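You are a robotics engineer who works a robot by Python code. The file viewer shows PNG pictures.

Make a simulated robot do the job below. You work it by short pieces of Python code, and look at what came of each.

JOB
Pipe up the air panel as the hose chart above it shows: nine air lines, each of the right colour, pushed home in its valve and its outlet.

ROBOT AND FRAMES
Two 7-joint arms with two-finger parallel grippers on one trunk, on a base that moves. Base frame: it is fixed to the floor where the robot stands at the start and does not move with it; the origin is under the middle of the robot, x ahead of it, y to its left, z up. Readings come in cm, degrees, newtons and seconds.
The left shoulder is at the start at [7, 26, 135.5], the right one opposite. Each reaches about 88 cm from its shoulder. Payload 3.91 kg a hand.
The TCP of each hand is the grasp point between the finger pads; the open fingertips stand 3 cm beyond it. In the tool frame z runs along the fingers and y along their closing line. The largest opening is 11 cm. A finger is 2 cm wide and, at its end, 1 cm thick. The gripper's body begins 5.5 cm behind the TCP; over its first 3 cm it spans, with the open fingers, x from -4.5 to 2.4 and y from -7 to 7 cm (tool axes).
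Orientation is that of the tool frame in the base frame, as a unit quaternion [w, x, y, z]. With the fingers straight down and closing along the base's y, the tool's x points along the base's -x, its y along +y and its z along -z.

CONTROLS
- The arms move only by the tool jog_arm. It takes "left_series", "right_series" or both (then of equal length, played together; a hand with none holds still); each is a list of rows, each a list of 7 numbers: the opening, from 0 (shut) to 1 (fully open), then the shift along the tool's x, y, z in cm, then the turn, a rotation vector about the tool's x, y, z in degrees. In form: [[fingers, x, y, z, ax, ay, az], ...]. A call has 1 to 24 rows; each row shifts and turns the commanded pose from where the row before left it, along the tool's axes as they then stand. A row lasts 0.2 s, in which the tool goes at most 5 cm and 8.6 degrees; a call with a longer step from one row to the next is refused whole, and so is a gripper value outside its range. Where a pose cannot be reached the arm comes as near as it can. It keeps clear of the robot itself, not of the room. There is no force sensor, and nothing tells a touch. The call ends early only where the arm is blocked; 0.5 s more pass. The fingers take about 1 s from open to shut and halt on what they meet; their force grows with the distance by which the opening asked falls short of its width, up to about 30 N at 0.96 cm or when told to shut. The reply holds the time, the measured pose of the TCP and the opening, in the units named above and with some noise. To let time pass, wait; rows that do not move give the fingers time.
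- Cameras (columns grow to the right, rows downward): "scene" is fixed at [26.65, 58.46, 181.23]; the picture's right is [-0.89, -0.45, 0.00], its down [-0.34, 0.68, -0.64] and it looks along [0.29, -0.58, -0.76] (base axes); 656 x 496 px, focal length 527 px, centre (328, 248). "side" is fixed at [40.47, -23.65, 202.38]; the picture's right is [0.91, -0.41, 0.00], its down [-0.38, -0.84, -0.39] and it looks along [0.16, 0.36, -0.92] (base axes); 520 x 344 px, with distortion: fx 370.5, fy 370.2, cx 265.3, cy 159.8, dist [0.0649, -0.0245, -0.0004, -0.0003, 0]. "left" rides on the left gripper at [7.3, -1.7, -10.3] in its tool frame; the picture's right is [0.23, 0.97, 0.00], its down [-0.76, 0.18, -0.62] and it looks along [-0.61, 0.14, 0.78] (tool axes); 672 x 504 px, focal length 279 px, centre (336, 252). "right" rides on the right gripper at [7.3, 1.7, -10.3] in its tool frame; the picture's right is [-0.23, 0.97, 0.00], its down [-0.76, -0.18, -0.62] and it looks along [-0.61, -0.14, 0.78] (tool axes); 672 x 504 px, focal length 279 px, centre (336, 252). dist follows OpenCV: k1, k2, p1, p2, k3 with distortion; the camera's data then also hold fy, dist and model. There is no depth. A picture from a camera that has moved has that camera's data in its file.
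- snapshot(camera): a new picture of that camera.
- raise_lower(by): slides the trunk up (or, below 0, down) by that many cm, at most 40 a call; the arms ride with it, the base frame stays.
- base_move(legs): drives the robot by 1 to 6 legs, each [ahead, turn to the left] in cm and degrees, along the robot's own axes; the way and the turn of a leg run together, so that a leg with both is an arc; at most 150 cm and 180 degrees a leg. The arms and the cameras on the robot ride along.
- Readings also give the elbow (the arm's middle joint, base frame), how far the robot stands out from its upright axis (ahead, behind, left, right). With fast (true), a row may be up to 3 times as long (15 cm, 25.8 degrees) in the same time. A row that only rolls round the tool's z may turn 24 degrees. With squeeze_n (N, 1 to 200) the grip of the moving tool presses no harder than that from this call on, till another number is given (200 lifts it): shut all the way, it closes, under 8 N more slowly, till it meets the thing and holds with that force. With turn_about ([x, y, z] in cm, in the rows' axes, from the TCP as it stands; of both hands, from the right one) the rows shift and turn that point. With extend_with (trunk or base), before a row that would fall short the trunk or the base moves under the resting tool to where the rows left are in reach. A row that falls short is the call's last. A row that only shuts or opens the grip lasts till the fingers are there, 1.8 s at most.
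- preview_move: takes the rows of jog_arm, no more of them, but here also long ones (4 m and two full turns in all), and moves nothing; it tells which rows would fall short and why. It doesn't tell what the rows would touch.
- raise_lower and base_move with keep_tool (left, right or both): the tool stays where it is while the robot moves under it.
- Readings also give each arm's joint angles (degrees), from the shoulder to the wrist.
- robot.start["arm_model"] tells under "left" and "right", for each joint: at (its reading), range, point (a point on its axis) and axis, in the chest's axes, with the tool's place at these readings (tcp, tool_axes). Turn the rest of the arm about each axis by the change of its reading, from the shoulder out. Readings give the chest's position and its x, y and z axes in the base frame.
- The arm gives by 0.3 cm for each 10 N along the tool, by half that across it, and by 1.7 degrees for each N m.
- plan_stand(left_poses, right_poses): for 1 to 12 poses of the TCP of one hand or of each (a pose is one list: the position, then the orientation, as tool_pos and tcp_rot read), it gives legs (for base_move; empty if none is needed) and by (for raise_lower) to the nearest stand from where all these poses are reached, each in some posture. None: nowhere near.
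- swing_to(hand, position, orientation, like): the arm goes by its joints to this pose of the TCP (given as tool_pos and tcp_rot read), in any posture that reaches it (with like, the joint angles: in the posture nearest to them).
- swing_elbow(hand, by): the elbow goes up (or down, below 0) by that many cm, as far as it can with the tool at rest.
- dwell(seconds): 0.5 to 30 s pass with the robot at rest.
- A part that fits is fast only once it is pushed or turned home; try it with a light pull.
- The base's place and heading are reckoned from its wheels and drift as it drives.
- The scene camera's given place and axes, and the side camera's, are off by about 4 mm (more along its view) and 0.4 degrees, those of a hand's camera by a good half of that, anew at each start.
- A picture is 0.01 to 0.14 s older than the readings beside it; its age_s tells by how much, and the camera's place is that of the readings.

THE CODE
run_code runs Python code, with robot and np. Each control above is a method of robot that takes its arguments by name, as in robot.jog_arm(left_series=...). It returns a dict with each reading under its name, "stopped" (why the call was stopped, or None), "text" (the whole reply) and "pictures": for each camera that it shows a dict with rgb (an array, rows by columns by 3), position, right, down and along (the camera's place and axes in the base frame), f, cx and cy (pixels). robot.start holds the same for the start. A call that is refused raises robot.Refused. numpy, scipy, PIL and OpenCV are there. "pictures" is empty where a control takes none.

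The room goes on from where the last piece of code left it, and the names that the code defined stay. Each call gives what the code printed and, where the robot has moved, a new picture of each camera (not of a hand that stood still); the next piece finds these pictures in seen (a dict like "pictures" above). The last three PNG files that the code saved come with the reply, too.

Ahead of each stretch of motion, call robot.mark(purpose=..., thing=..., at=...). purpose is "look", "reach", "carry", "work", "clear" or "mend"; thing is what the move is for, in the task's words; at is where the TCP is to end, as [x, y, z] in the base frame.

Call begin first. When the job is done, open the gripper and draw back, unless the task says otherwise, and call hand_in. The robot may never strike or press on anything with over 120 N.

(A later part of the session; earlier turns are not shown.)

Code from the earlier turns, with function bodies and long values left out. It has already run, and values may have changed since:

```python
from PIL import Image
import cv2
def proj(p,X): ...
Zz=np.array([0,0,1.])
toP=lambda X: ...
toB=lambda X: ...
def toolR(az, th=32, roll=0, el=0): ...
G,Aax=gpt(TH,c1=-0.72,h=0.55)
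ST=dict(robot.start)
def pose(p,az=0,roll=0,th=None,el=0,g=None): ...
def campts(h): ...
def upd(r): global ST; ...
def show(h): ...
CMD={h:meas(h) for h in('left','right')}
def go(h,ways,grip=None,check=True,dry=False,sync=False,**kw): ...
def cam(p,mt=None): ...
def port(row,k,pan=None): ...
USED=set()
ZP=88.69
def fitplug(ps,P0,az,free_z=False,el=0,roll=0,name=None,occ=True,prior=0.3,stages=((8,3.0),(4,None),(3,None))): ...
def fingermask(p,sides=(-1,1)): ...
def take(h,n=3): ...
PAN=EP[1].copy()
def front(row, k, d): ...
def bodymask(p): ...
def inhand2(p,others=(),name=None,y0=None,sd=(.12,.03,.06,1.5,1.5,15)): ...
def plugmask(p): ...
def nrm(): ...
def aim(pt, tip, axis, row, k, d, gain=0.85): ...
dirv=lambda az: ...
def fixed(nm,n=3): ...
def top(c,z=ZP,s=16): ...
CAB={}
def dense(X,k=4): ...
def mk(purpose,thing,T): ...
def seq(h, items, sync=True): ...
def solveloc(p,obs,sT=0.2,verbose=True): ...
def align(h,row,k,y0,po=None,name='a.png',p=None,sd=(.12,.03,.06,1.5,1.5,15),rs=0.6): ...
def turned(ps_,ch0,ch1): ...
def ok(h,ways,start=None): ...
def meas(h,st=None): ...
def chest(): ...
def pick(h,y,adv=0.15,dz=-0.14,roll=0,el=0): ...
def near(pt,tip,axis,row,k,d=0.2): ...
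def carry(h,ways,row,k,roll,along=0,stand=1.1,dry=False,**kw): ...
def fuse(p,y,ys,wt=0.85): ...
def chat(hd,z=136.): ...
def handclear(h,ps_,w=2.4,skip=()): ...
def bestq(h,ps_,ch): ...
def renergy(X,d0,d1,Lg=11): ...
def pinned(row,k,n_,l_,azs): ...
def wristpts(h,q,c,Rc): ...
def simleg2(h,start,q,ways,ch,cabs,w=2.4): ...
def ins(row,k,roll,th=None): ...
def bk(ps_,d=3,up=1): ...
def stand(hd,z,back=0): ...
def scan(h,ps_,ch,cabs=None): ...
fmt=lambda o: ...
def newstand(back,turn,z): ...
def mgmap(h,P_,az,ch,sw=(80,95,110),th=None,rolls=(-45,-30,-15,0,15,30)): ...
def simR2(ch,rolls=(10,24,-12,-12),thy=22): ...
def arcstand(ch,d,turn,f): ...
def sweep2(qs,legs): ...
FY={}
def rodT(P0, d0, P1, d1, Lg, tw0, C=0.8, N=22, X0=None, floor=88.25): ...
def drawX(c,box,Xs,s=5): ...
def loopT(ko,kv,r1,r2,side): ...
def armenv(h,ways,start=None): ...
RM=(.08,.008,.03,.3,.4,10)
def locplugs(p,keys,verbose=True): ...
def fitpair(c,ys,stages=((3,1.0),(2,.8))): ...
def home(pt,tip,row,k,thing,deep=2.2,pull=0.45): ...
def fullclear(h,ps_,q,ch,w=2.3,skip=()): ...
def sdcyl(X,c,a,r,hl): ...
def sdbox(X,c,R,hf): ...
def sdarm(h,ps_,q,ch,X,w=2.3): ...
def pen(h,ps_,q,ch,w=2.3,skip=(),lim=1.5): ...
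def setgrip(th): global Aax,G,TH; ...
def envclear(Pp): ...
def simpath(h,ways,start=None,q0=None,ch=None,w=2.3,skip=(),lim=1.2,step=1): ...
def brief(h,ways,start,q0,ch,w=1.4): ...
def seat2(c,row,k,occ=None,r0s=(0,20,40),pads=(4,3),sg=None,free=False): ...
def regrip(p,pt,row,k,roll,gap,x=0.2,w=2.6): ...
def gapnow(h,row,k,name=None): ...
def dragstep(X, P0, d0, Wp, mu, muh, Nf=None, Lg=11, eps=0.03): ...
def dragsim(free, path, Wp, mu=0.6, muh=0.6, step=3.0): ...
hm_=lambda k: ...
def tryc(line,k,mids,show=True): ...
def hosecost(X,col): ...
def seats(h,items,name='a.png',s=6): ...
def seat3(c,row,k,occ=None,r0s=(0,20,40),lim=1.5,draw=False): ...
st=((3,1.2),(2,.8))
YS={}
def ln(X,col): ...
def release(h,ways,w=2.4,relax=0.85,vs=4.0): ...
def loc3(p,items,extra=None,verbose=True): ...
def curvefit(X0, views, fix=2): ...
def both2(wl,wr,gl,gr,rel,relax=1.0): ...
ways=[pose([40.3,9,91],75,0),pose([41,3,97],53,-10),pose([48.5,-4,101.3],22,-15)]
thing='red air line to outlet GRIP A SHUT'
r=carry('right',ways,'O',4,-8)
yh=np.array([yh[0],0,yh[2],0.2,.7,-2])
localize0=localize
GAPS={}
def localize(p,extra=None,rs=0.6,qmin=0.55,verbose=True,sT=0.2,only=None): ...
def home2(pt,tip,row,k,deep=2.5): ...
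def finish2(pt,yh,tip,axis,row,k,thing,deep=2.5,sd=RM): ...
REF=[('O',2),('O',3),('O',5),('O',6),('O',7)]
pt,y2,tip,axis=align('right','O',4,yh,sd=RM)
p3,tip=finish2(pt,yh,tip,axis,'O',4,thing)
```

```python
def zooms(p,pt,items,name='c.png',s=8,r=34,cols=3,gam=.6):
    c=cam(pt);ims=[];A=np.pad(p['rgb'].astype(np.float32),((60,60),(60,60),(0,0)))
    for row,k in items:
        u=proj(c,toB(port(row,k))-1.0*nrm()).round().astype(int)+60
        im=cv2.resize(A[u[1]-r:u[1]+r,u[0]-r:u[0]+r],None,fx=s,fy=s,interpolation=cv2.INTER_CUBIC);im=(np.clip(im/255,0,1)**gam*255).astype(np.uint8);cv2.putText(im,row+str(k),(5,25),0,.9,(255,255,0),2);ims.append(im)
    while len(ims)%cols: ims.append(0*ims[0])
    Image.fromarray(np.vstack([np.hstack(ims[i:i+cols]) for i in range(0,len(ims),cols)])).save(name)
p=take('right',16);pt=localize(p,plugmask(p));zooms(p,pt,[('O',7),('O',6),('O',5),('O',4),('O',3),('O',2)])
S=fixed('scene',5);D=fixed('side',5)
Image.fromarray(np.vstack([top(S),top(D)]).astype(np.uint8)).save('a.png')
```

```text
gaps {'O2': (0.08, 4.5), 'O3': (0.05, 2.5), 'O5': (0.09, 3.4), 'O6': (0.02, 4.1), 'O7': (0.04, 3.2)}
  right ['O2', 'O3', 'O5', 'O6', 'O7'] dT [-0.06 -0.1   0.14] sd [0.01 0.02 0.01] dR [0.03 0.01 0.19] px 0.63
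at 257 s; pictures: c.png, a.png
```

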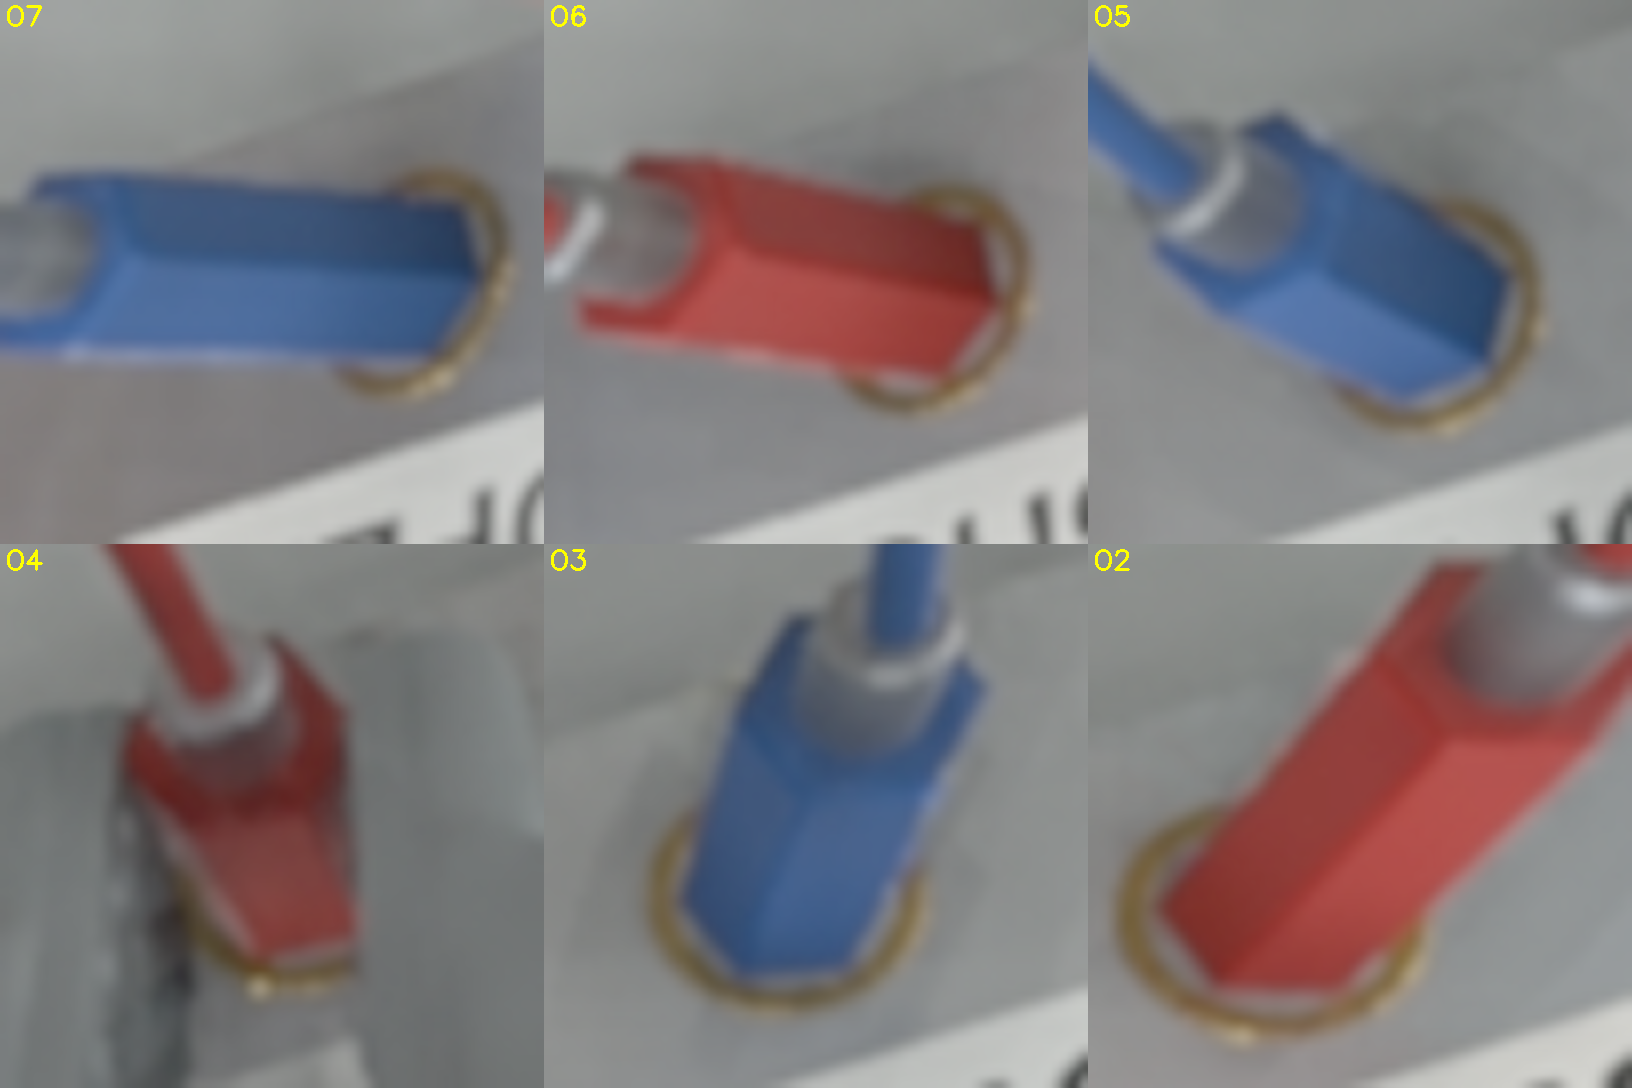

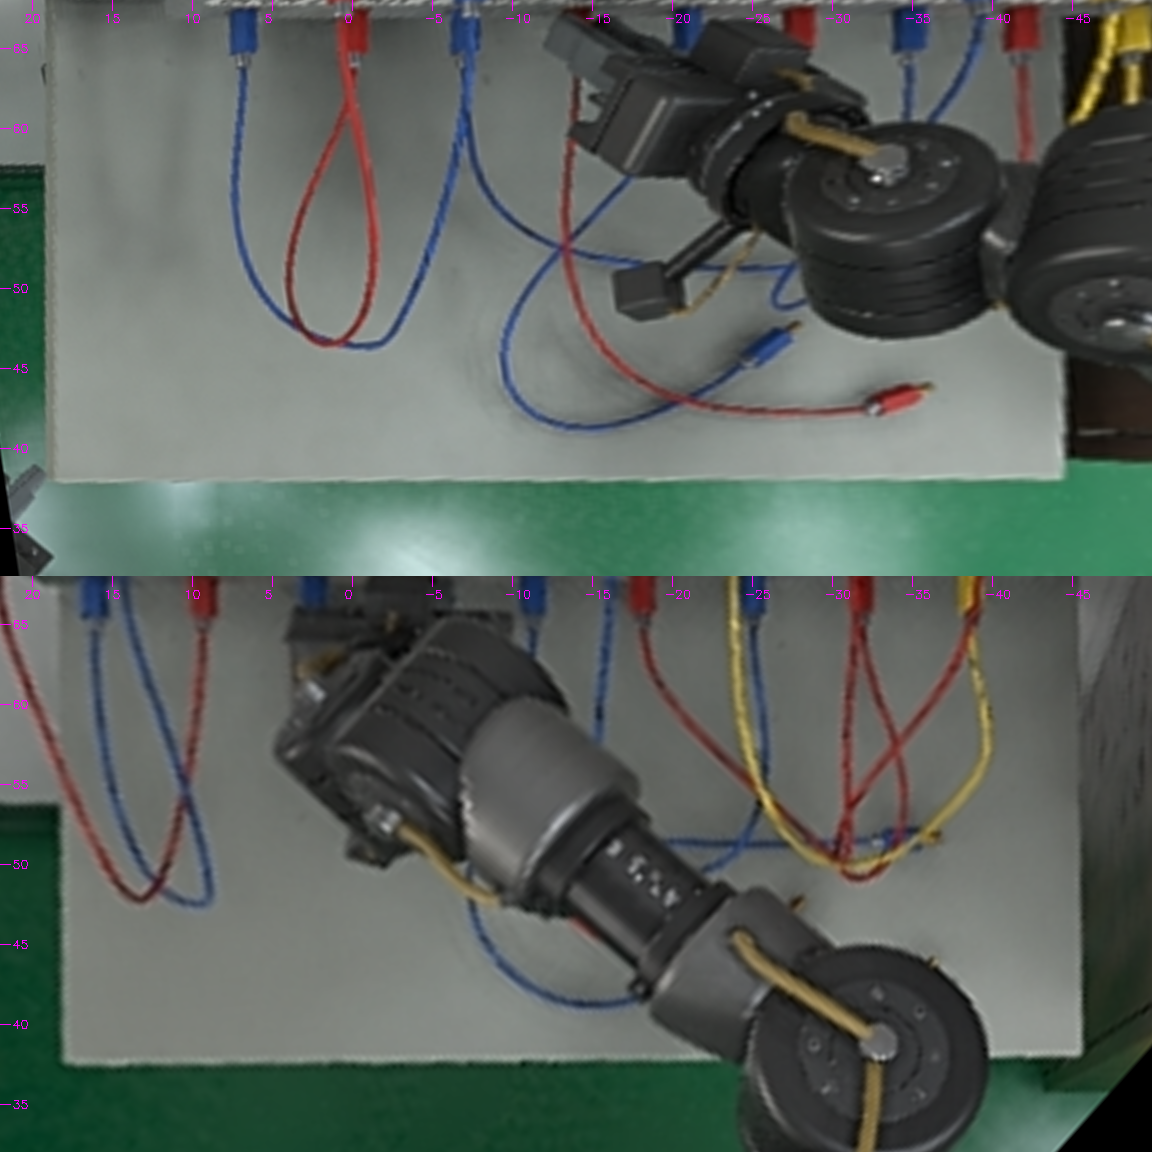

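```python
for k in ('L8','L6','L2','L3'): print(k,CAB[k][2:16:2].round(1).tolist())
for k,(P_,az) in dict(L7R=([43.2,-34.2,ZP],-68),L5R=([46.3,-26,ZP],-53)).items():
    YS[k]=fitplug([S],P_,az,stages=st)
```

```text
L8 [[58.5, -20.6, 98.7], [55.8, -22.8, 97.8], [53.4, -25.1, 97.1], [50.8, -27.5, 97.2], [48.5, -29.3, 99.0], [47.8, -30.4, 102.2], [49.1, -30.8, 105.4]]
L6 [[58.5, -32.7, 98.5], [55.4, -33.8, 97.4], [52.0, -34.3, 96.5], [48.7, -33.5, 97.1], [47.1, -32.0, 99.7], [48.1, -31.4, 103.0], [50.4, -32.2, 105.4]]
L2 [[58.5, -38.1, 98.5], [55.2, -37.7, 97.6], [52.1, -36.3, 96.7], [49.7, -33.8, 96.5], [48.7, -30.6, 97.5], [49.2, -27.9, 99.6], [50.8, -26.2, 102.2]]
L3 [[58.4, -26.0, 98.5], [55.1, -26.2, 97.4], [51.8, -25.4, 96.4], [49.1, -23.2, 96.2], [47.9, -20.3, 97.5], [48.6, -18.0, 100.0], [50.5, -17.1, 102.8]]
plug [ 43.02 -33.71  88.69 -73.53   0.     0.  ] rms 2.55
plug [ 46.26 -25.89  88.69 -53.6    0.     0.  ] rms 1.77
at 257 s; pictures: none, as the robot has not moved
```

```python
def tippose(p,az,th,roll=0,zt=88.2):
    # finger tips' middle over (n,l)=p, their lowest corner at zt
    R=toolR(az,th,roll);g=np.array([0.09,0,3.01]);T=toB([p[0],p[1],0])-R@g
    low=min((T+R@[1,sy,3])[2] for sy in(-1.5,1.5));return T+[0,0,zt-low],R
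def handpen(ps_,h='left',w=3.,keys=('L8','L6','L2','L3')):
    T,R=ps_;out={}
    for k in keys:
        X=toB(dense(CAB[k]));d=np.minimum.reduce([sdbox(X,T+R@[0,0,-7.9],R,(2.4,5.3,2.4)),sdbox(X,T+R@[-3.4,0,-8.7],R,(1.1,2.2,1.8)),sdcyl(X,T-13.5*R[:,2],R[:,2],3.7,3.2),sdcyl(X,T-19*R[:,2],R[:,2],5,3)])-.19
        out[k]=round(float(d.min()),1)
    return out,round(float(envclear(toP(T+campts(h)@R.T)).min()),1)
for th in (38,45,50,53):
    for az in (-70,-60,-50,-40,-25,0):
        print(th,az,handpen(tippose([51.3,-34.2],az,th)))
```

```text
38 -70 ({'L8': -2.4, 'L6': 0.4, 'L2': -1.3, 'L3': -1.3}, 4.4)
38 -60 ({'L8': -2.2, 'L6': -0.3, 'L2': -1.2, 'L3': -0.9}, 4.4)
38 -50 ({'L8': -1.7, 'L6': -0.9, 'L2': -1.0, 'L3': 0.0}, 4.4)
38 -40 ({'L8': -1.1, 'L6': -1.3, 'L2': -0.8, 'L3': 1.4}, 4.4)
38 -25 ({'L8': -0.3, 'L6': -1.2, 'L2': -0.3, 'L3': 2.8}, 4.4)
38 0 ({'L8': 1.4, 'L6': -0.6, 'L2': 0.7, 'L3': 4.9}, 4.6)
45 -70 ({'L8': -2.0, 'L6': 0.8, 'L2': -0.8, 'L3': -2.0}, 2.7)
45 -60 ({'L8': -1.3, 'L6': 0.1, 'L2': -0.8, 'L3': -1.3}, 2.7)
45 -50 ({'L8': -1.2, 'L6': -0.3, 'L2': -0.7, 'L3': -0.1}, 2.7)
45 -40 ({'L8': -0.8, 'L6': -0.5, 'L2': -0.3, 'L3': 1.4}, 2.7)
45 -25 ({'L8': 0.1, 'L6': -0.6, 'L2': 0.6, 'L3': 2.8}, 2.7)
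45 0 ({'L8': 2.2, 'L6': -0.3, 'L2': 1.7, 'L3': 5.4}, 3.2)
50 -70 ({'L8': -1.2, 'L6': 1.5, 'L2': -1.0, 'L3': -2.3}, 1.4)
50 -60 ({'L8': -0.9, 'L6': 0.9, 'L2': -1.0, 'L3': -1.6}, 1.4)
50 -50 ({'L8': -0.8, 'L6': 0.5, 'L2': -0.8, 'L3': -0.1}, 1.4)
50 -40 ({'L8': -0.4, 'L6': 0.3, 'L2': -0.2, 'L3': 1.4}, 1.4)
50 -25 ({'L8': 0.7, 'L6': 0.2, 'L2': 0.9, 'L3': 2.9}, 1.5)
50 0 ({'L8': 2.7, 'L6': 0.6, 'L2': 2.4, 'L3': 5.8}, 2.3)
53 -70 ({'L8': -0.8, 'L6': 2.0, 'L2': -0.5, 'L3': -2.1}, 0.6)
53 -60 ({'L8': -0.6, 'L6': 1.4, 'L2': -0.5, 'L3': -1.6}, 0.6)
53 -50 ({'L8': -0.4, 'L6': 1.1, 'L2': -0.4, 'L3': -0.1}, 0.6)
53 -40 ({'L8': -0.0, 'L6': 0.9, 'L2': 0.0, 'L3': 1.4}, 0.7)
53 -25 ({'L8': 1.0, 'L6': 0.7, 'L2': 1.2, 'L3': 2.9}, 0.8)
53 0 ({'L8': 3.1, 'L6': 1.1, 'L2': 2.9, 'L3': 6.0}, 2.0)
at 257 s; pictures: none, as the robot has not moved
```

```python
ch0=chest();print(toP(ch0[0]),np.degrees(np.arctan2(*toP(ch0[1][:,0])[1::-1])))
KP=dict(L7R=pose([43,-33.8,ZP],-73.5),V3=ins('V',3,45)[0],L5R=pose([46.3,-26,ZP],-53.5),V4=ins('V',4,45)[0],L4d=tippose([51.3,-34.2],-50,51),L4R=pose([42,-28,ZP],-75),V5=ins('V',5,45)[0],V5i=ins('V',5,45)[1],V9=pose(port('V',9)-[1.4,0,0],PAN[3],48),V9b=pose(port('V',9)-[1.4,0,0],PAN[3],65))
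for d,turn in ((0,0),(0,-12),(0,-20),(5,-20),(0,-28),(6,-12)):
    c_=arcstand(ch0,d,turn,1);print('== d',d,'turn',turn)
    for k,v in KP.items():
        o=scan('left',v,c_);o=[t for t in o if 30<=t[0]<=110];print('  ',k,fmt(o) if o else None)
```

```text
[ -5.93   3.1  135.7 ] -2.977050199494864
== d 0 turn 0
   L7R None
   V3 30:20/14 40:24/15 50:28/15 60:28/15 70:24/16 80:18/16 90:12/16 100:6/16 110:0/16
   L5R 30:2/13 40:3/12 50:4/12 60:4/12 70:4/12 80:3/12 90:2/12 100:1/12
   V4 30:23/14 40:27/14 50:31/14 60:31/15 70:24/15 80:16/16 90:9/16 100:2/16
   L4d None
   L4R 30:0/13 40:2/13 50:2/12 60:3/12 70:3/12 80:3/12 90:3/12 100:1/12 110:0/12
   V5 30:17/15 40:21/14 50:24/14 60:26/15 70:25/15 80:17/16 90:9/16 100:1/16
   V5i 30:15/9 40:19/10 50:22/10 60:24/10 70:26/10 80:24/11 90:15/11 100:7/11
   V9 None
   V9b None
== d 0 turn -12
   L7R 30:5/13 40:6/13 50:7/12 60:8/12 70:8/12 80:8/12 90:8/12 100:7/12 110:5/12
   V3 30:5/14 40:12/14 50:16/14 60:15/15 70:15/15 80:12/15 90:7/16 100:3/16
   L5R 30:15/12 40:17/12 50:19/12 60:20/12 70:20/12 80:19/12 90:18/12 100:17/12 110:14/12
   V4 30:18/13 40:22/13 50:22/14 60:21/14 70:15/15 80:9/15 90:3/15
   L4d 30:4/9 40:5/9 50:6/8 60:7/8 70:7/8 80:6/8 90:6/8 100:4/8 110:3/8
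   L4R 30:14/13 40:16/12 50:18/12 60:19/12 70:20/12 80:20/12 90:19/12 100:17/12 110:15/12
   V5 30:28/13 40:29/13 50:29/13 60:24/14 70:16/14 80:8/15 90:1/15
   V5i 30:28/9 40:32/9 50:36/9 60:33/10 70:25/10 80:17/11 90:9/11 100:1/11
   V9 None
   V9b 30:1/9 40:3/9 50:4/9 60:5/10 70:6/10 80:6/10 90:6/11
== d 0 turn -20
   L7R 30:14/12 40:16/12 50:18/12 60:19/12 70:20/12 80:20/12 90:19/12 100:18/12 110:16/12
   V3 40:1/14 50:8/15 60:8/15 70:7/15 80:7/15 90:5/15 100:2/15
   L5R 30:23/11 40:26/12 50:28/12 60:29/12 70:30/12 80:29/12 90:29/12 100:27/12 110:24/12
   V4 30:3/12 40:9/13 50:14/13 60:13/14 70:9/14 80:4/14
   L4d 30:14/9 40:17/9 50:18/8 60:19/8 70:19/8 80:19/8 90:18/8 100:17/8 110:15/8
   L4R 30:21/12 40:24/12 50:27/12 60:29/12 70:30/12 80:30/12 90:29/12 100:28/12 110:25/12
   V5 30:21/12 40:21/12 50:21/13 60:16/13 70:9/14 80:2/14 110:0/14
   V5i 30:31/8 40:31/8 50:31/9 60:27/10 70:19/10 80:12/10 90:5/10
   V9 30:9/9 40:12/10 50:13/10 60:15/10 70:16/10 80:16/11 90:14/11 100:5/12
   V9b 30:13/9 40:16/9 50:18/9 60:20/10 70:21/10 80:16/10 90:6/11
== d 5 turn -20
   L7R 30:16/12 40:19/12 50:20/12 60:21/12 70:22/12 80:21/12 90:20/12 100:19/12 110:16/12
   V3 None
   L5R 30:25/10 40:28/10 50:29/11 60:30/12 70:30/12 80:30/12 90:28/12 100:26/12 110:23/12
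   V4 110:2/9
   L4d 30:17/8 40:19/8 50:21/8 60:22/8 70:22/8 80:21/8 90:20/8 100:18/8 110:15/8
   L4R 30:23/11 40:26/10 50:28/11 60:30/12 70:31/12 80:30/12 90:29/12 100:27/12 110:24/12
   V5 40:0/11 50:3/12 90:1/9 100:6/9 110:10/9
   V5i 30:20/7 40:21/7 50:20/8 60:17/8 70:10/9 80:4/9
   V9 30:12/9 40:15/10 50:17/9 60:19/9 70:20/10 80:16/10 90:5/11
   V9b 30:16/9 40:19/9 50:22/9 60:24/9 70:25/9 80:15/9 90:5/10
== d 0 turn -28
   L7R 30:22/12 40:25/12 50:28/12 60:29/12 70:31/12 80:31/12 90:30/12 100:29/12 110:27/12
   V3 50:0/15 60:0/15 70:0/15 80:0/15 90:0/15 100:0/15 110:0/14
   L5R 30:30/11 40:33/11 50:36/11 60:38/12 70:39/12 80:39/12 90:39/12 100:37/12 110:32/12
   V4 50:4/13 60:4/13 70:1/14
   L4d 30:23/8 40:26/8 50:28/8 60:30/8 70:31/8 80:31/8 90:30/8 100:28/8 110:26/8
   L4R 30:28/11 40:32/11 50:35/11 60:38/12 70:39/12 80:40/12 90:39/12 100:38/12 110:29/12
   V5 30:2/11 40:7/12 50:11/12 60:6/13 70:1/13 110:3/11
   V5i 30:21/8 40:23/8 50:22/8 60:21/9 70:14/9 80:8/10 90:2/10
   V9 30:20/9 40:23/10 50:26/9 60:28/9 70:28/10 80:17/10 90:7/11
   V9b 30:23/9 40:27/9 50:30/9 60:32/10 70:26/10 80:16/10 90:6/10
== d 6 turn -12
   L7R 30:8/12 40:10/12 50:11/12 60:12/12 70:12/12 80:11/12 90:10/12 100:8/12 110:6/12
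   V3 50:2/14 60:3/14 70:3/15 80:1/15
   L5R 30:18/11 40:20/11 50:21/12 60:21/12 70:21/12 80:20/12 90:19/12 100:16/12 110:14/12
   V4 40:1/12 50:8/12 60:5/13 70:0/13 110:0/11
   L4d 30:8/8 40:10/9 50:11/8 60:12/8 70:11/8 80:11/8 90:9/8 100:7/8 110:5/8
   L4R 30:16/12 40:19/12 50:20/12 60:21/12 70:21/12 80:21/12 90:19/12 100:17/12 110:14/12
   V5 30:18/11 40:18/11 50:16/12 60:9/12 70:2/13 100:1/11 110:7/11
   V5i 30:27/8 40:27/8 50:27/8 60:22/9 70:15/9 80:7/10 90:0/10
   V9 30:2/9 40:4/10 50:6/10 60:7/10 70:7/10 80:7/11 90:7/11 100:2/11
   V9b 30:6/9 40:9/9 50:11/9 60:12/10 70:13/10 80:13/10 90:5/10
at 257 s; pictures: none, as the robot has not moved
```

```python
for d,turn in ((0,-16),(-3,-18),(-4,-22),(-6,-25),(-8,-28)):
    c_=arcstand(ch0,d,turn,1);out={}
    for k,v in KP.items():
        o=scan('left',v,c_);o=[t[1] for t in o if 50<=t[0]<=70];out[k]=(min(o),max(o)) if o else None
    print(d,turn,out)
T,R=meas('right')
for pk in (pose([28,-16,92],60,-10),pose([30,-14,90],70,-5),pose([26,-20,88],65,-5)):
    wr=[bk((T,R),3,0.8),pose([52,-7.5,102],8,-12),pose([40,-10,98],35,-15),pk]
    e,q,t=brief('right',wr,(T,R),None,ch0,2.4);print(t,q.round())
```

```text
0 -16 {'L7R': (13, 14), 'V3': (11, 12), 'L5R': (23, 25), 'V4': (12, 18), 'L4d': (12, 13), 'L4R': (22, 25), 'V5': (13, 25), 'V5i': (22, 35), 'V9': (6, 8), 'V9b': (12, 14)}
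-3 -18 {'L7R': (13, 15), 'V3': (15, 16), 'L5R': (24, 26), 'V4': (16, 22), 'L4d': (12, 14), 'L4R': (23, 26), 'V5': (17, 29), 'V5i': (25, 40), 'V9': (5, 5), 'V9b': (11, 13)}
-4 -22 {'L7R': (18, 20), 'V3': (14, 15), 'L5R': (28, 31), 'V4': (15, 20), 'L4d': (17, 19), 'L4R': (27, 30), 'V5': (16, 27), 'V5i': (24, 38), 'V9': (12, 13), 'V9b': (17, 20)}
-6 -25 {'L7R': (20, 23), 'V3': (15, 16), 'L5R': (30, 33), 'V4': (17, 21), 'L4d': (20, 22), 'L4R': (29, 33), 'V5': (17, 28), 'V5i': (25, 39), 'V9': (14, 15), 'V9b': (20, 22)}
-8 -28 {'L7R': (23, 25), 'V3': (16, 18), 'L5R': (33, 36), 'V4': (18, 23), 'L4d': (22, 24), 'L4R': (32, 36), 'V5': (18, 29), 'V5i': (27, 39), 'V9': (11, 13), 'V9b': (22, 22)}
16(j4@11/12) c5.3 [ 41.  59. -79. 127. -36. -21.  71.]
18(j5@2/13) c5.2 [ 44.  54. -81. 121. -39. -19.  61.]
18(j5@2/13) c5.2 [ 35.  64. -81. 123. -28. -17.  53.]
at 257 s; pictures: none, as the robot has not moved
```

```python
print({k:v for k,v in ST.items() if k not in('text','pictures') and 'joint' not in k})
def floorv(c,s=4,z=0):
    Nq,Lq=np.meshgrid(np.arange(80,-110,-1/s),np.arange(100,-110,-1/s),indexing='ij');X=toB(np.stack([Nq,Lq,0*Nq+z],-1));uv=proj(c,X).astype(np.float32)
    uv[((X-c['position'])@c['along'])<20]=-99
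    im=cv2.remap(c['rgb'],uv[...,0],uv[...,1],cv2.INTER_CUBIC).copy()
    for n in range(-100,80,20): cv2.putText(im,str(n),(2,int((80-n)*s)+4),0,.5,(255,0,255))
    for l in range(-100,100,20): cv2.putText(im,str(l),(int((100-l)*s)-8,14),0,.5,(255,0,255))
    cp=toP(ch0[0]);cv2.circle(im,(int((100-cp[1])*s),int((80-cp[0])*s)),int(30*s),(255,255,0),1)
    return im
Image.fromarray(np.hstack([floorv(S),floorv(D)]).astype(np.uint8)).save('a.png')
```

```text
{'stopped': None, 'time': 257.3, 'left_tool_pos': [28.84, 36.09, 99.38], 'left_tcp_rot': [0.284, 0.143, 0.925, -0.209], 'left_width': 2.39, 'left_elbow': [-2.78, 61.75, 118.97], 'right_tool_pos': [61.19, 11.68, 101.26], 'right_tcp_rot': [0.297, -0.13, 0.939, 0.115], 'right_width': 1.36, 'right_elbow': [43.42, -20.21, 123.74], 'trunk travel left (down, up)': [-86.5, 7.5], 'robot x, y, heading': [-6.06, 0.84, 15.0], 'stands out': [70.4, 28.4, 65.8, 40.7], 'chest position': [-6.62, 0.84, 135.7], 'chest axes': [[0.9658, 0.2592, 0.0033], [-0.2592, 0.9658, 0.0001], [-0.0032, -0.001, 1.0]], 'arm_model': {'left': {'at': [145.7, 14.31, -144.12, 70.8, -83.65, 60.09, 122.62], 'range': [[-66.0, 170.0], [-23.0, 147.0], [-147.0, 147.0], [2.0, 144.0], [-84.0, 84.0], [-115.0, 115.0], [-172.0, 172.0]], 'point': [[6.98, 18.77, 0.01], [6.98, 26.01, 0.01], [13.18, 28.81, 9.1], [29.97, 33.6, 29.26], [51.43, 24.34, 30.67], [55.05, 30.0, 26.8], [55.05, 30.0, 21.3]], 'axis': [[0.0, -1.0, 0.0], [-0.8261, 0.0, 0.5635], [-0.546, -0.2471, -0.8005], [0.3713, 0.7852, -0.4956], [-0.2686, -0.4201, -0.8668], [-0.8423, 0.5391, -0.0002], [-0.0002, 0.0001, 1.0]], 'slides': [False, False, False, False, False, False, False], 'tcp': [55.05, 30.0, 7.8], 'tool_axes': [[-1.0, 0.0, -0.0002], [0.0, 1.0, -0.0001], [0.0002, -0.0001, -1.0]]}, 'right': {'at': [134.59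, 19.78, -86.69, 118.98, -83.65, 45.5, -166.8], 'range': [[-66.0, 170.0], [-23.0, 147.0], [-147.0, 147.0], [2.0, 144.0], [-84.0, 84.0], [-115.0, 115.0], [-172.0, 172.0]], 'point': [[6.98, -18.78, 0.01], [6.98, -26.02, 0.01], [14.58, -29.86, 7.51], [32.95, -35.92, 25.87], [31.59, -12.55, 26.31], [36.98, -11.28, 20.87], [36.97, -11.28, 15.37]], 'axis': [[0.0, -1.0, 0.0], [0.7022, 0.0, -0.712], [0.67, -0.3385, 0.6607], [-0.7149, -0.0543, 0.6971], [0.683, 0.1591, 0.7129], [-0.2278, 0.9737, 0.001], [-0.0007, 0.0008, -1.0]], 'slides': [False, False, False, False, False, False, False], 'tcp': [36.96, -11.27, 1.87], 'tool_axes': [[-1.0, 0.0005, 0.0007], [0.0005, 1.0, 0.0008], [-0.0007, 0.0008, -1.0]]}}, 'right hand out of reach, approached as far as the arm can': 'row 5 (row 5: joint 5, 7 at its end (1 is at the shoulder); short by 0.8 cm and 1.0 degrees)'}
at 257 s; pictures: a.png
```

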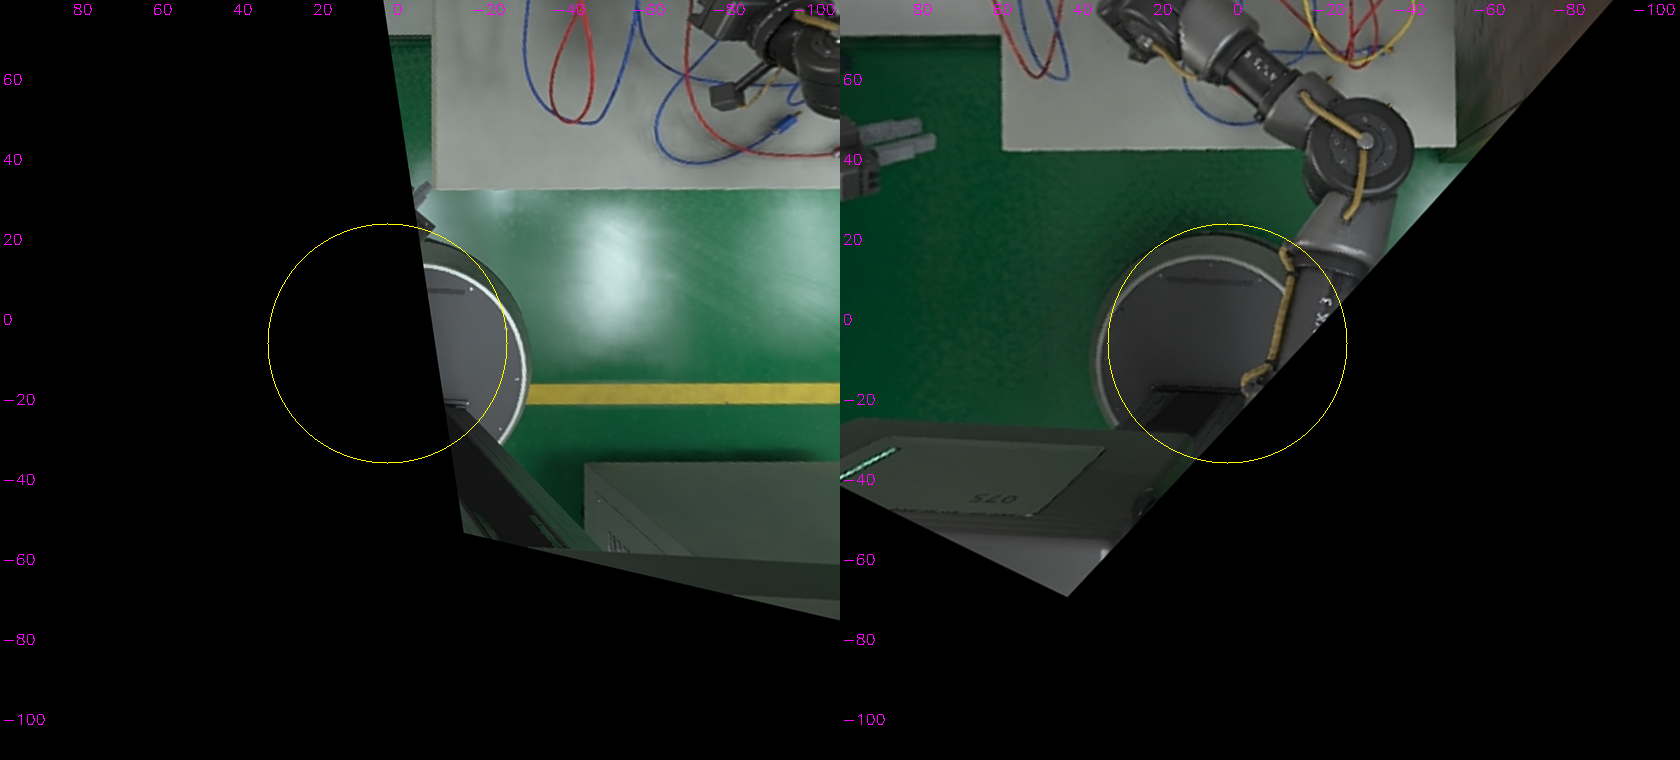

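```python
res,hist=tryc('L7',4,[(40.5,9,91,75),(42,3,97,55),(49,-3,101,25)],show=False)
CAB['L7']=np.array([[62,-7.2,99],[57,-7.6,98],[52,-9,95.5],[47.5,-12,92],[44,-17,89.2],[42.5,-23,88.3],[42.3,-31,88.6]],float)
T,R=meas('right');wr=[bk((T,R),3,0.8),pose([52,-7.5,102],8,-12),pose([40,-10,98],35,-15),pose([29,-14,90],70,-5)]
er,qr=simpath('right',wr,w=2.4,skip=[('O',4)],step=3)
for pl_ in (pose([38,8,98],-55,5),pose([39,3,98],-55,5)):
    wl=[pl_];el_,ql=simpath('left',wl,w=2.4,step=3)
    ch1=sweep2(dict(left=ql,right=qr),[(-4,-22)])
    e1=turned(el_,ch0,ch1);print('left after',toP(e1[0]+e1[1]@G),'right after',toP(turned(er,ch0,ch1)[0]))
    y7=YS['L7R'];w2=[pose([40.5,-24,94],-73,0),pose(y7[:3]-0.8*dirv(y7[3])+[0,0,1.9],y7[3]),pose(y7[:3],y7[3])]
    simpath('left',w2,start=e1,q0=ql,ch=ch1,w=2.4,step=2)
```

```text
[ 62.6  -7.4 100.7] mg 24(j5) sw 87 hand 4.6 arm 9.6 {}
   [ 51.   -7.8 101.5] mg 20(j5) sw 85 hand 15.5 arm 5.2 {}
   [41.5 -9.8 98.3] mg 21(j4) sw 85 hand 14.1 arm 9.5 {}
   [ 34.3 -12.1  93.9] mg 20(j4) sw 90 hand 10.5 arm 13.4 {}
   [ 29. -14.  90.] mg 21(j4) sw 95 hand 9.2 arm 13.7 {}
   [39.3 21.7 97.2] mg 20(j4) sw 83 hand 17.1 arm 26.5 {}
   [38.2  9.8 97.9] mg 17(j5) sw 72 hand 14.5 arm 22.6 {}
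   [38.  8. 98.] mg 15(j5) sw 71 hand 14.8 arm 22.5 {}
{'left': [6.0, 6.0, 6.3, 7.0, 8.2, 9.2, 9.7], 'right': [6.9, 8.7, 10.6, 12.7, 14.9, 17.3, 19.7]} end [ -9.79   4.06 135.69]
left after [32.78 -7.85 97.98] right after [ 15.16 -26.34  92.4 ]
   [33.7 -9.7 97.5] mg 15(j5) sw 70 hand 14.4 arm 20.2 {}
   [ 36.8 -16.3  95.9] mg 19(j5) sw 64 hand 12.5 arm 17.0 {}
   [ 39.9 -23.   94.2] mg 28(j5) sw 61 hand 10.1 arm 16.4 {}
   [ 42.  -29.8  91.8] mg 27(j2) sw 61 hand 7.4 arm 15.4 {}
   [ 43.  -33.7  88.7] mg 20(j2) sw 63 hand 4.3 arm 12.4 {}
   [39.5 22.  97.2] mg 20(j4) sw 84 hand 17.2 arm 26.6 {}
   [39.2 11.5 97.6] mg 18(j4) sw 73 hand 14.0 arm 22.4 {}
   [39.  3. 98.] mg 13(j5) sw 68 hand 14.8 arm 22.1 {}
{'left': [4.8, 5.6, 7.0, 8.2, 9.3, 9.5, 10.0], 'right': [6.9, 8.7, 10.6, 12.7, 14.9, 17.3, 19.7]} end [ -9.79   4.06 135.69]
left after [ 31.83 -12.86  97.98] right after [ 15.16 -26.34  92.4 ]
   [ 33.1 -14.4  97.4] mg 15(j5) sw 67 hand 14.3 arm 17.9 {}
   [ 37.5 -20.2  95.4] mg 22(j5) sw 62 hand 11.8 arm 16.4 {}
   [ 41.1 -26.4  93.1] mg 32(j2) sw 61 hand 8.8 arm 16.7 {}
   [ 42.8 -33.   90.2] mg 22(j2) sw 63 hand 5.9 arm 13.9 {}
   [ 43.  -33.7  88.7] mg 20(j2) sw 64 hand 4.3 arm 12.4 {}
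at 257 s; pictures: none, as the robot has not moved
```

```python
wl=[pose([39,9,98],-53,8)]
if ok('left',wl) and ok('right',wr):
    mk('clear','red air line in outlet GRIP A SHUT',wr[-1][0])
    both2(wl,wr,2.4,2.4,'right',relax=0.85)
    mk('reach','red air line (GRIP A SHUT to valve 3), valve end',pose(y7[:3],y7[3])[0])
    r=upd(robot.base_move(legs=[[-4,-22]]));print(r['stopped'],r['robot x, y, heading'],toP(chest()[0]));CMD['left']=meas('left');CMD['right']=meas('right');show('left');show('right')
    S=fixed('scene',5);D=fixed('side',5)
    Image.fromarray(np.vstack([top(S),top(D)]).astype(np.uint8)).save('a.png')
```

```text
err [ 0.33 -0.02 -0.02]
left grip pt [39.31  8.97 97.97] axis [ 0.6 -0.8 -0. ] w 2.39 q [ 44.   36.3 -57.4 125.1 -68.1 -35.5 101.9] sw [72.] elbow [ 27.  48. 113.] cab [62.4] chest z 135.33 t 260.9
err [-0.02  0.11 -0.02]
right grip pt [ 28.99 -13.88  89.99] axis [0.34 0.94 0.01] w 2.37 q [ 42.1  54.9 -80.5 123.7 -37.9 -20.3  60.4] sw [95.] elbow [ 15. -54. 118.] cab [11.9] chest z 135.33 t 260.9
None [-10.42, 0.83, -7.5] [ -9.31   4.15 135.26]
left grip pt [34.2  -7.69 97.91] axis [ 0.24 -0.97 -0.  ] w 2.39 q [ 44.   36.3 -57.4 125.1 -68.2 -35.5 102. ] sw [72.] elbow [ 38.  32. 113.] cab [47.3] chest z 135.26 t 262.7
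right grip pt [ 15.87 -24.92  89.84] axis [0.68 0.73 0.01] w 2.37 q [ 42.   54.9 -80.4 123.8 -37.9 -20.4  60.7] sw [95.] elbow [-12. -56. 118.] cab [27.2] chest z 135.26 t 262.7
at 263 s; pictures: scene, right, left, side, a.png
```

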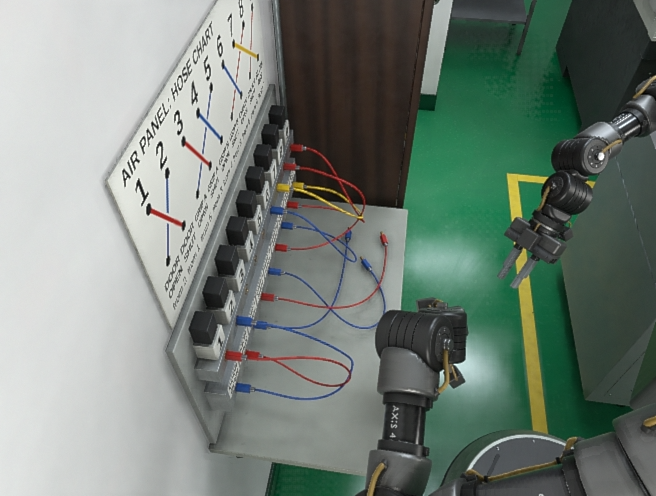

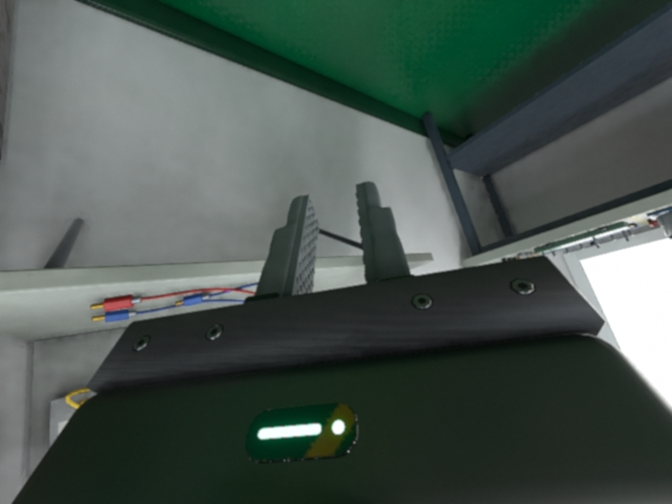

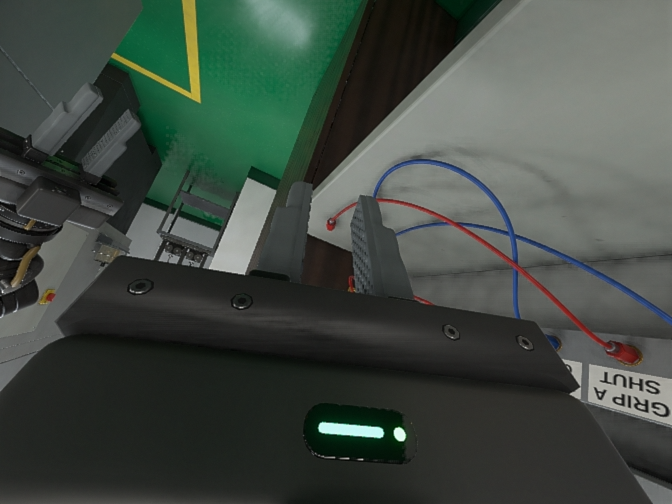

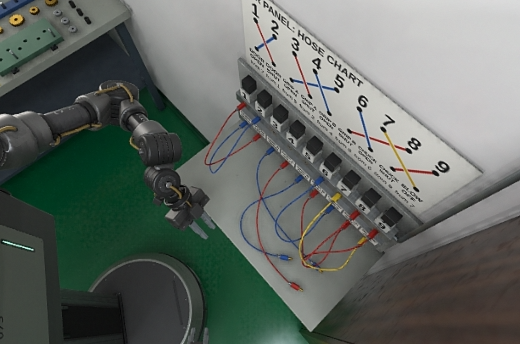

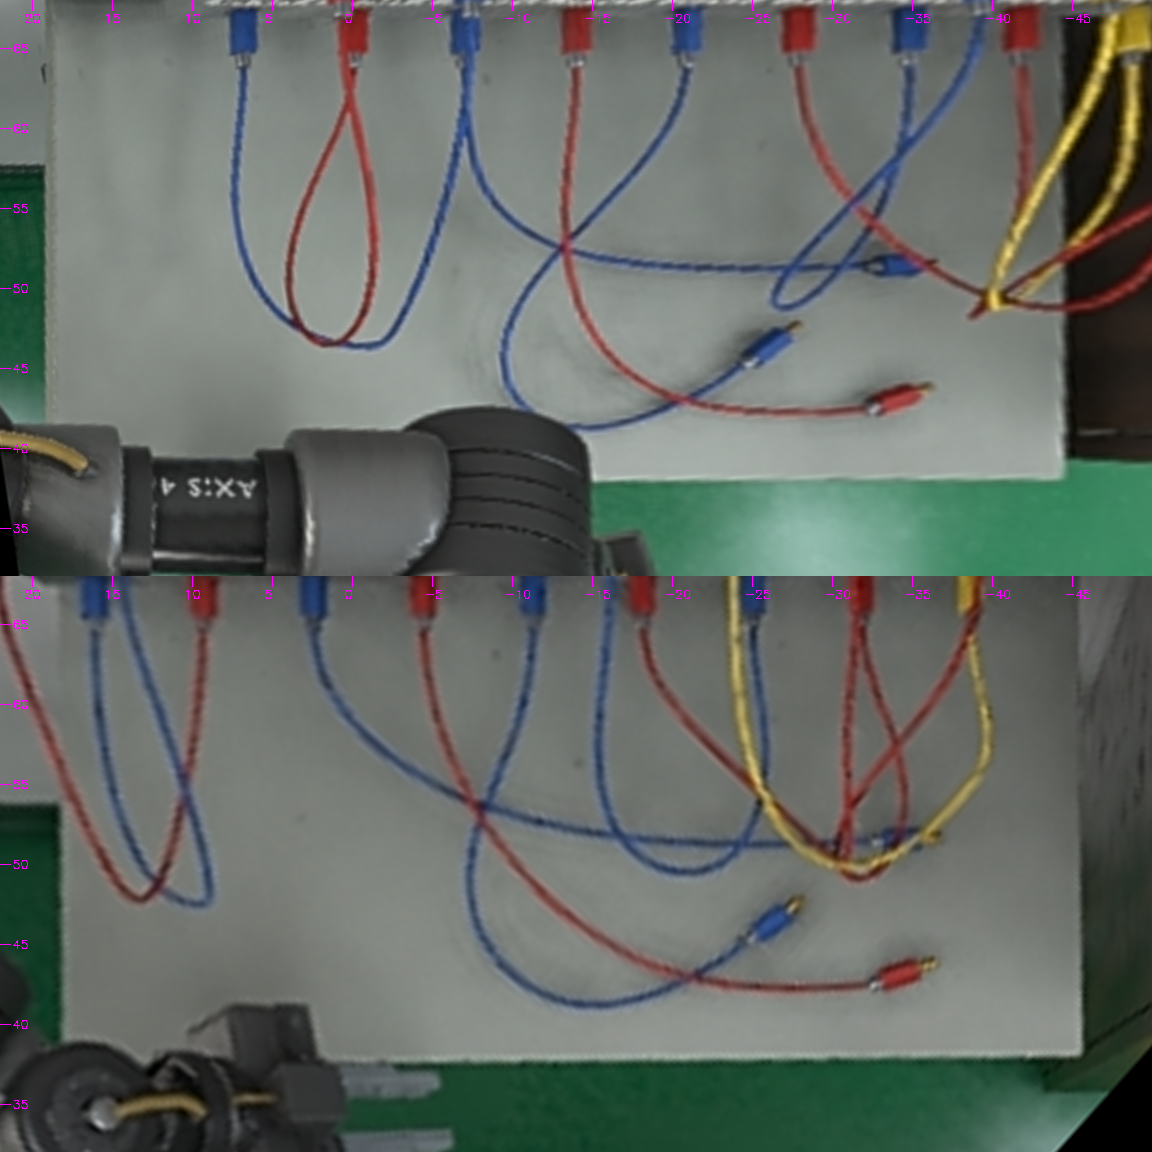

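```python
for k,(P_,az) in dict(L7R=([43.0,-33.9,ZP],-73),L5R=([46.3,-26,ZP],-53)).items():
    a_=fitplug([S],P_,az,stages=st);b_=fitplug([D],P_,az,stages=st);FY[k]=(a_+b_)/2
p=take('left',6)
t=locplugs(p,['L7R'])
y4_=fitplug([p],port('O',4)-[1.215,0,0],PAN[3],roll=8,free_z=True);print(port('O',4)-[1.215,0,0]-y4_[:3])
c=cam(p);im=cv2.resize(p['rgb'].astype(np.uint8),None,fx=2,fy=2);
for X in (port('O',4),port('O',5),FY['L7R'][:3]):
    u=(proj(c,toB(X))+.5)*2;cv2.circle(im,(int(u[0]),int(u[1])),3,(0,255,0),-1)
Image.fromarray(im[300:850,500:]).save('a.png')
```

```text
plug [ 43.02 -33.69  88.69 -73.68   0.     0.  ] rms 2.57
plug [ 43.1  -34.14  88.69 -72.3    0.     0.  ] rms 2.48
plug [ 46.24 -25.9   88.69 -53.8    0.     0.  ] rms 1.99
plug [ 46.27 -26.16  88.69 -53.1    0.     0.  ] rms 2.09
plug [ 42.92 -33.9   88.69 -76.62   0.     0.  ] rms 3.62
true - reading [0.08 0.02 0.01] res [-0.02 -0.   -0.  ]
plug [66.15 -8.61 98.44  2.93  1.93  2.47] rms 5.3
[-2.48  1.37  0.55]
at 263 s; pictures: a.png
```

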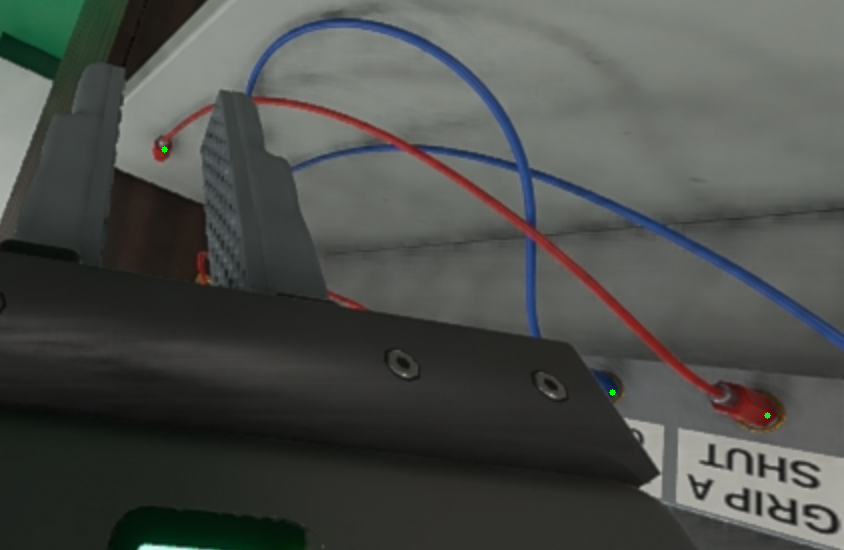

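```python
y7=FY['L7R'].copy();y7[3]=-73.3
ways=[pose([39.8,-23,94.5],-73,0),pose(y7[:3]-0.8*dirv(y7[3])+[0,0,1.9],y7[3])]
simpath('left',ways,w=2.4,step=3)
go('left',ways,grip=2.4/11,sync=True)
p=take('left',5);y=fitplug([p],y7[:3],y7[3],name='a.png');yf=fuse(p,y,y7);yz_=fitplug([p],y7[:3],y7[3],free_z=True);t=locplugs(p,['L7R','L5R'])
```

```text
[34.9 -9.7 97.5] mg 15(j5) sw 70 hand 14.0 arm 20.2 {}
   [ 39.  -20.7  95. ] mg 23(j5) sw 62 hand 11.0 arm 16.0 {}
   [ 42.4 -31.5  91.2] mg 25(j2) sw 62 hand 6.8 arm 14.9 {}
   [ 42.8 -33.1  90.6] mg 23(j2) sw 62 hand 6.2 arm 14.2 {}
err [-0.24 -0.03 -0.13] deg [ 0.23  0.   -0.08]
left grip pt [ 42.59 -33.16  90.46] axis [ 0.29 -0.96 -0.  ] w 2.39 q [ 53.8  -0.1 -67.7  61.9 -41.1 -35.4  65.3] sw [64.] elbow [ 35.   8. 114.] cab [20.7] chest z 135.33 t 264.7
plug [ 42.81 -33.93  88.69 -72.38   0.     0.  ] rms 5.33
fused [ 42.83 -33.98  88.66 -72.38   0.     0.  ]
plug [ 43.11 -34.7   88.28 -72.21   1.03   0.26] rms 4.64
plug [ 42.81 -33.93  88.69 -72.38   0.     0.  ] rms 5.33
plug [ 45.97 -26.25  88.69 -53.26   0.     0.  ] rms 3.44
true - reading [0.15 0.27 0.12] res [ 0.    0.01 -0.02 -0.01 -0.03  0.01]
at 265 s; pictures: scene, left, side, a.png
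```

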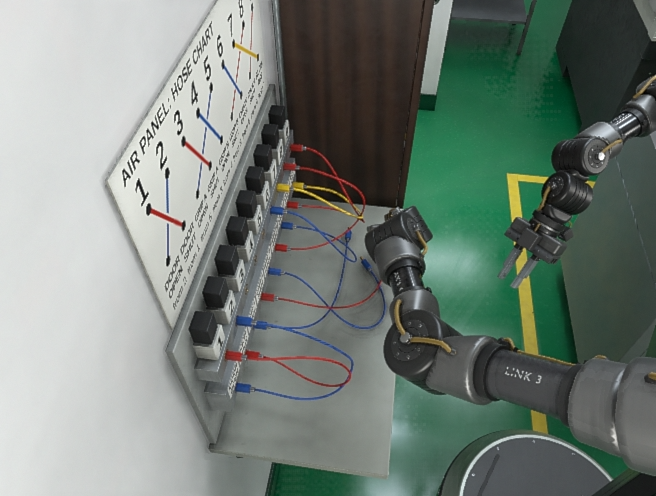

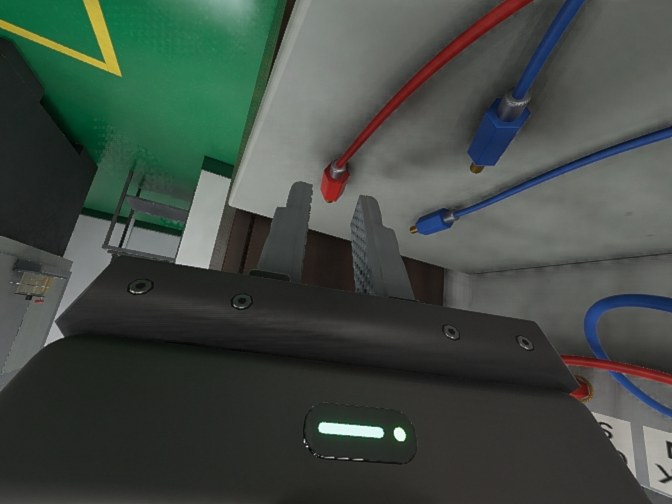

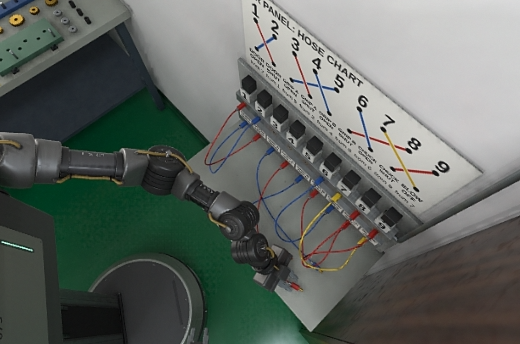

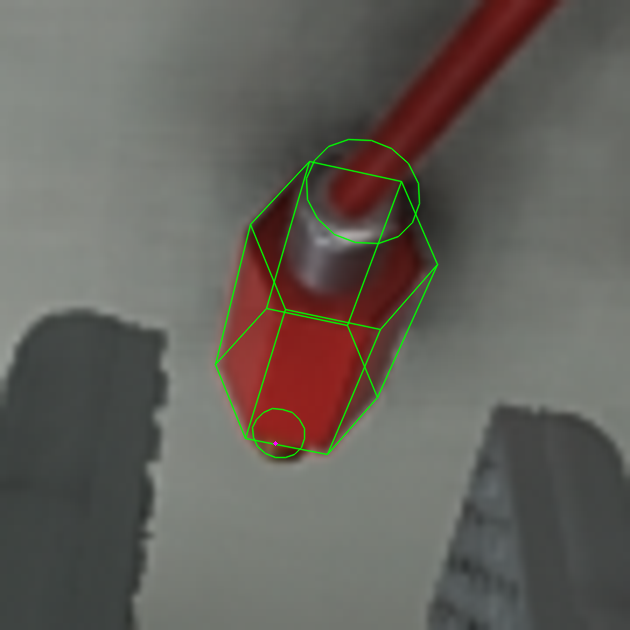

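```python
y=fitplug([p],[42.93,-34.22,88.53],-72.4)
yh=pick('left',y,adv=-0.15,dz=-0.05)
ways=[pose([42,-31.5,93],-72,3),pose([41,-22,104],-58,22),pose([46,-10,111],-32,38),pose([54,-2.8,111.5],-8,45)]
simpath('left',ways+ins('V',3,45),w=1.4,lim=2);
```

```text
plug [ 42.92 -34.23  88.53 -72.2    0.     0.  ] rms 4.86
err [-0.03 -0.08  0.13] deg [ 0.1  -0.01 -0.16]
left grip pt [ 42.84 -34.17  88.61] axis [ 0.3  -0.95 -0.  ] w 1.33 q [ 53.1  -2.4 -69.   56.2 -36.7 -33.2  62.3] sw [65.] elbow [ 34.   7. 114.] cab [19.7] chest z 135.33 t 266.1
  in hand [ 0.12  0.   -0.    0.18  0.12  0.61] rms 2.93 tip(grip fr) [2.72 0.01 0.  ] tip(panel) [ 43.68 -36.76  88.61]
   [ 42.5 -33.   90.5] mg 23(j2) sw 63 hand 6.1 arm 14.1 {'L8hou': 1.9, 'L7fin': 1.6}
   [ 41.9 -30.8  93.8] mg 27(j2) sw 60 hand 9.4 arm 16.9 {}
   [ 41.7 -28.2  96.8] mg 25(j5) sw 57 hand 12.3 arm 16.4 {}
   [ 41.4 -25.6  99.8] mg 17(j5) sw 55 hand 15.4 arm 16.3 {}
   [ 41.4 -22.8 102.7] mg 11(j5) sw 54 hand 17.8 arm 16.3 {}
   [ 42.  -19.9 105.1] mg 8(j5) sw 55 hand 18.3 arm 16.8 {}
   [ 43.1 -17.1 106.9] mg 7(j5) sw 55 hand 17.8 arm 17.4 {}
   [ 44.2 -14.2 108.5] mg 6(j5) sw 56 hand 17.3 arm 18.0 {}
   [ 45.6 -11.5 110. ] mg 6(j5) sw 57 hand 16.8 arm 18.5 {}
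   [ 47.3  -9.  110.9] mg 7(j5) sw 57 hand 16.1 arm 18.7 {}
   [ 49.5  -6.9 111.2] mg 7(j5) sw 57 hand 15.0 arm 18.8 {}
   [ 51.8  -4.8 111.4] mg 9(j5) sw 56 hand 13.8 arm 18.6 {}
   [ 54.3  -2.8 111.3] mg 10(j5) sw 54 hand 12.3 arm 18.0 {}
   [ 57.9  -1.4 110.2] mg 14(j5) sw 51 hand 9.7 arm 15.5 {}
   [ 61.9  -1.1 109.9] mg 20(j5) sw 48 hand 5.9 arm 12.0 {}
   [ 63.7  -1.1 109.9] mg 22(j5) sw 47 hand 4.1 arm 10.5 {'L1hou': 1.9, 'V2fin': 1.7}
at 266 s; pictures: scene, left, side, a.png
```

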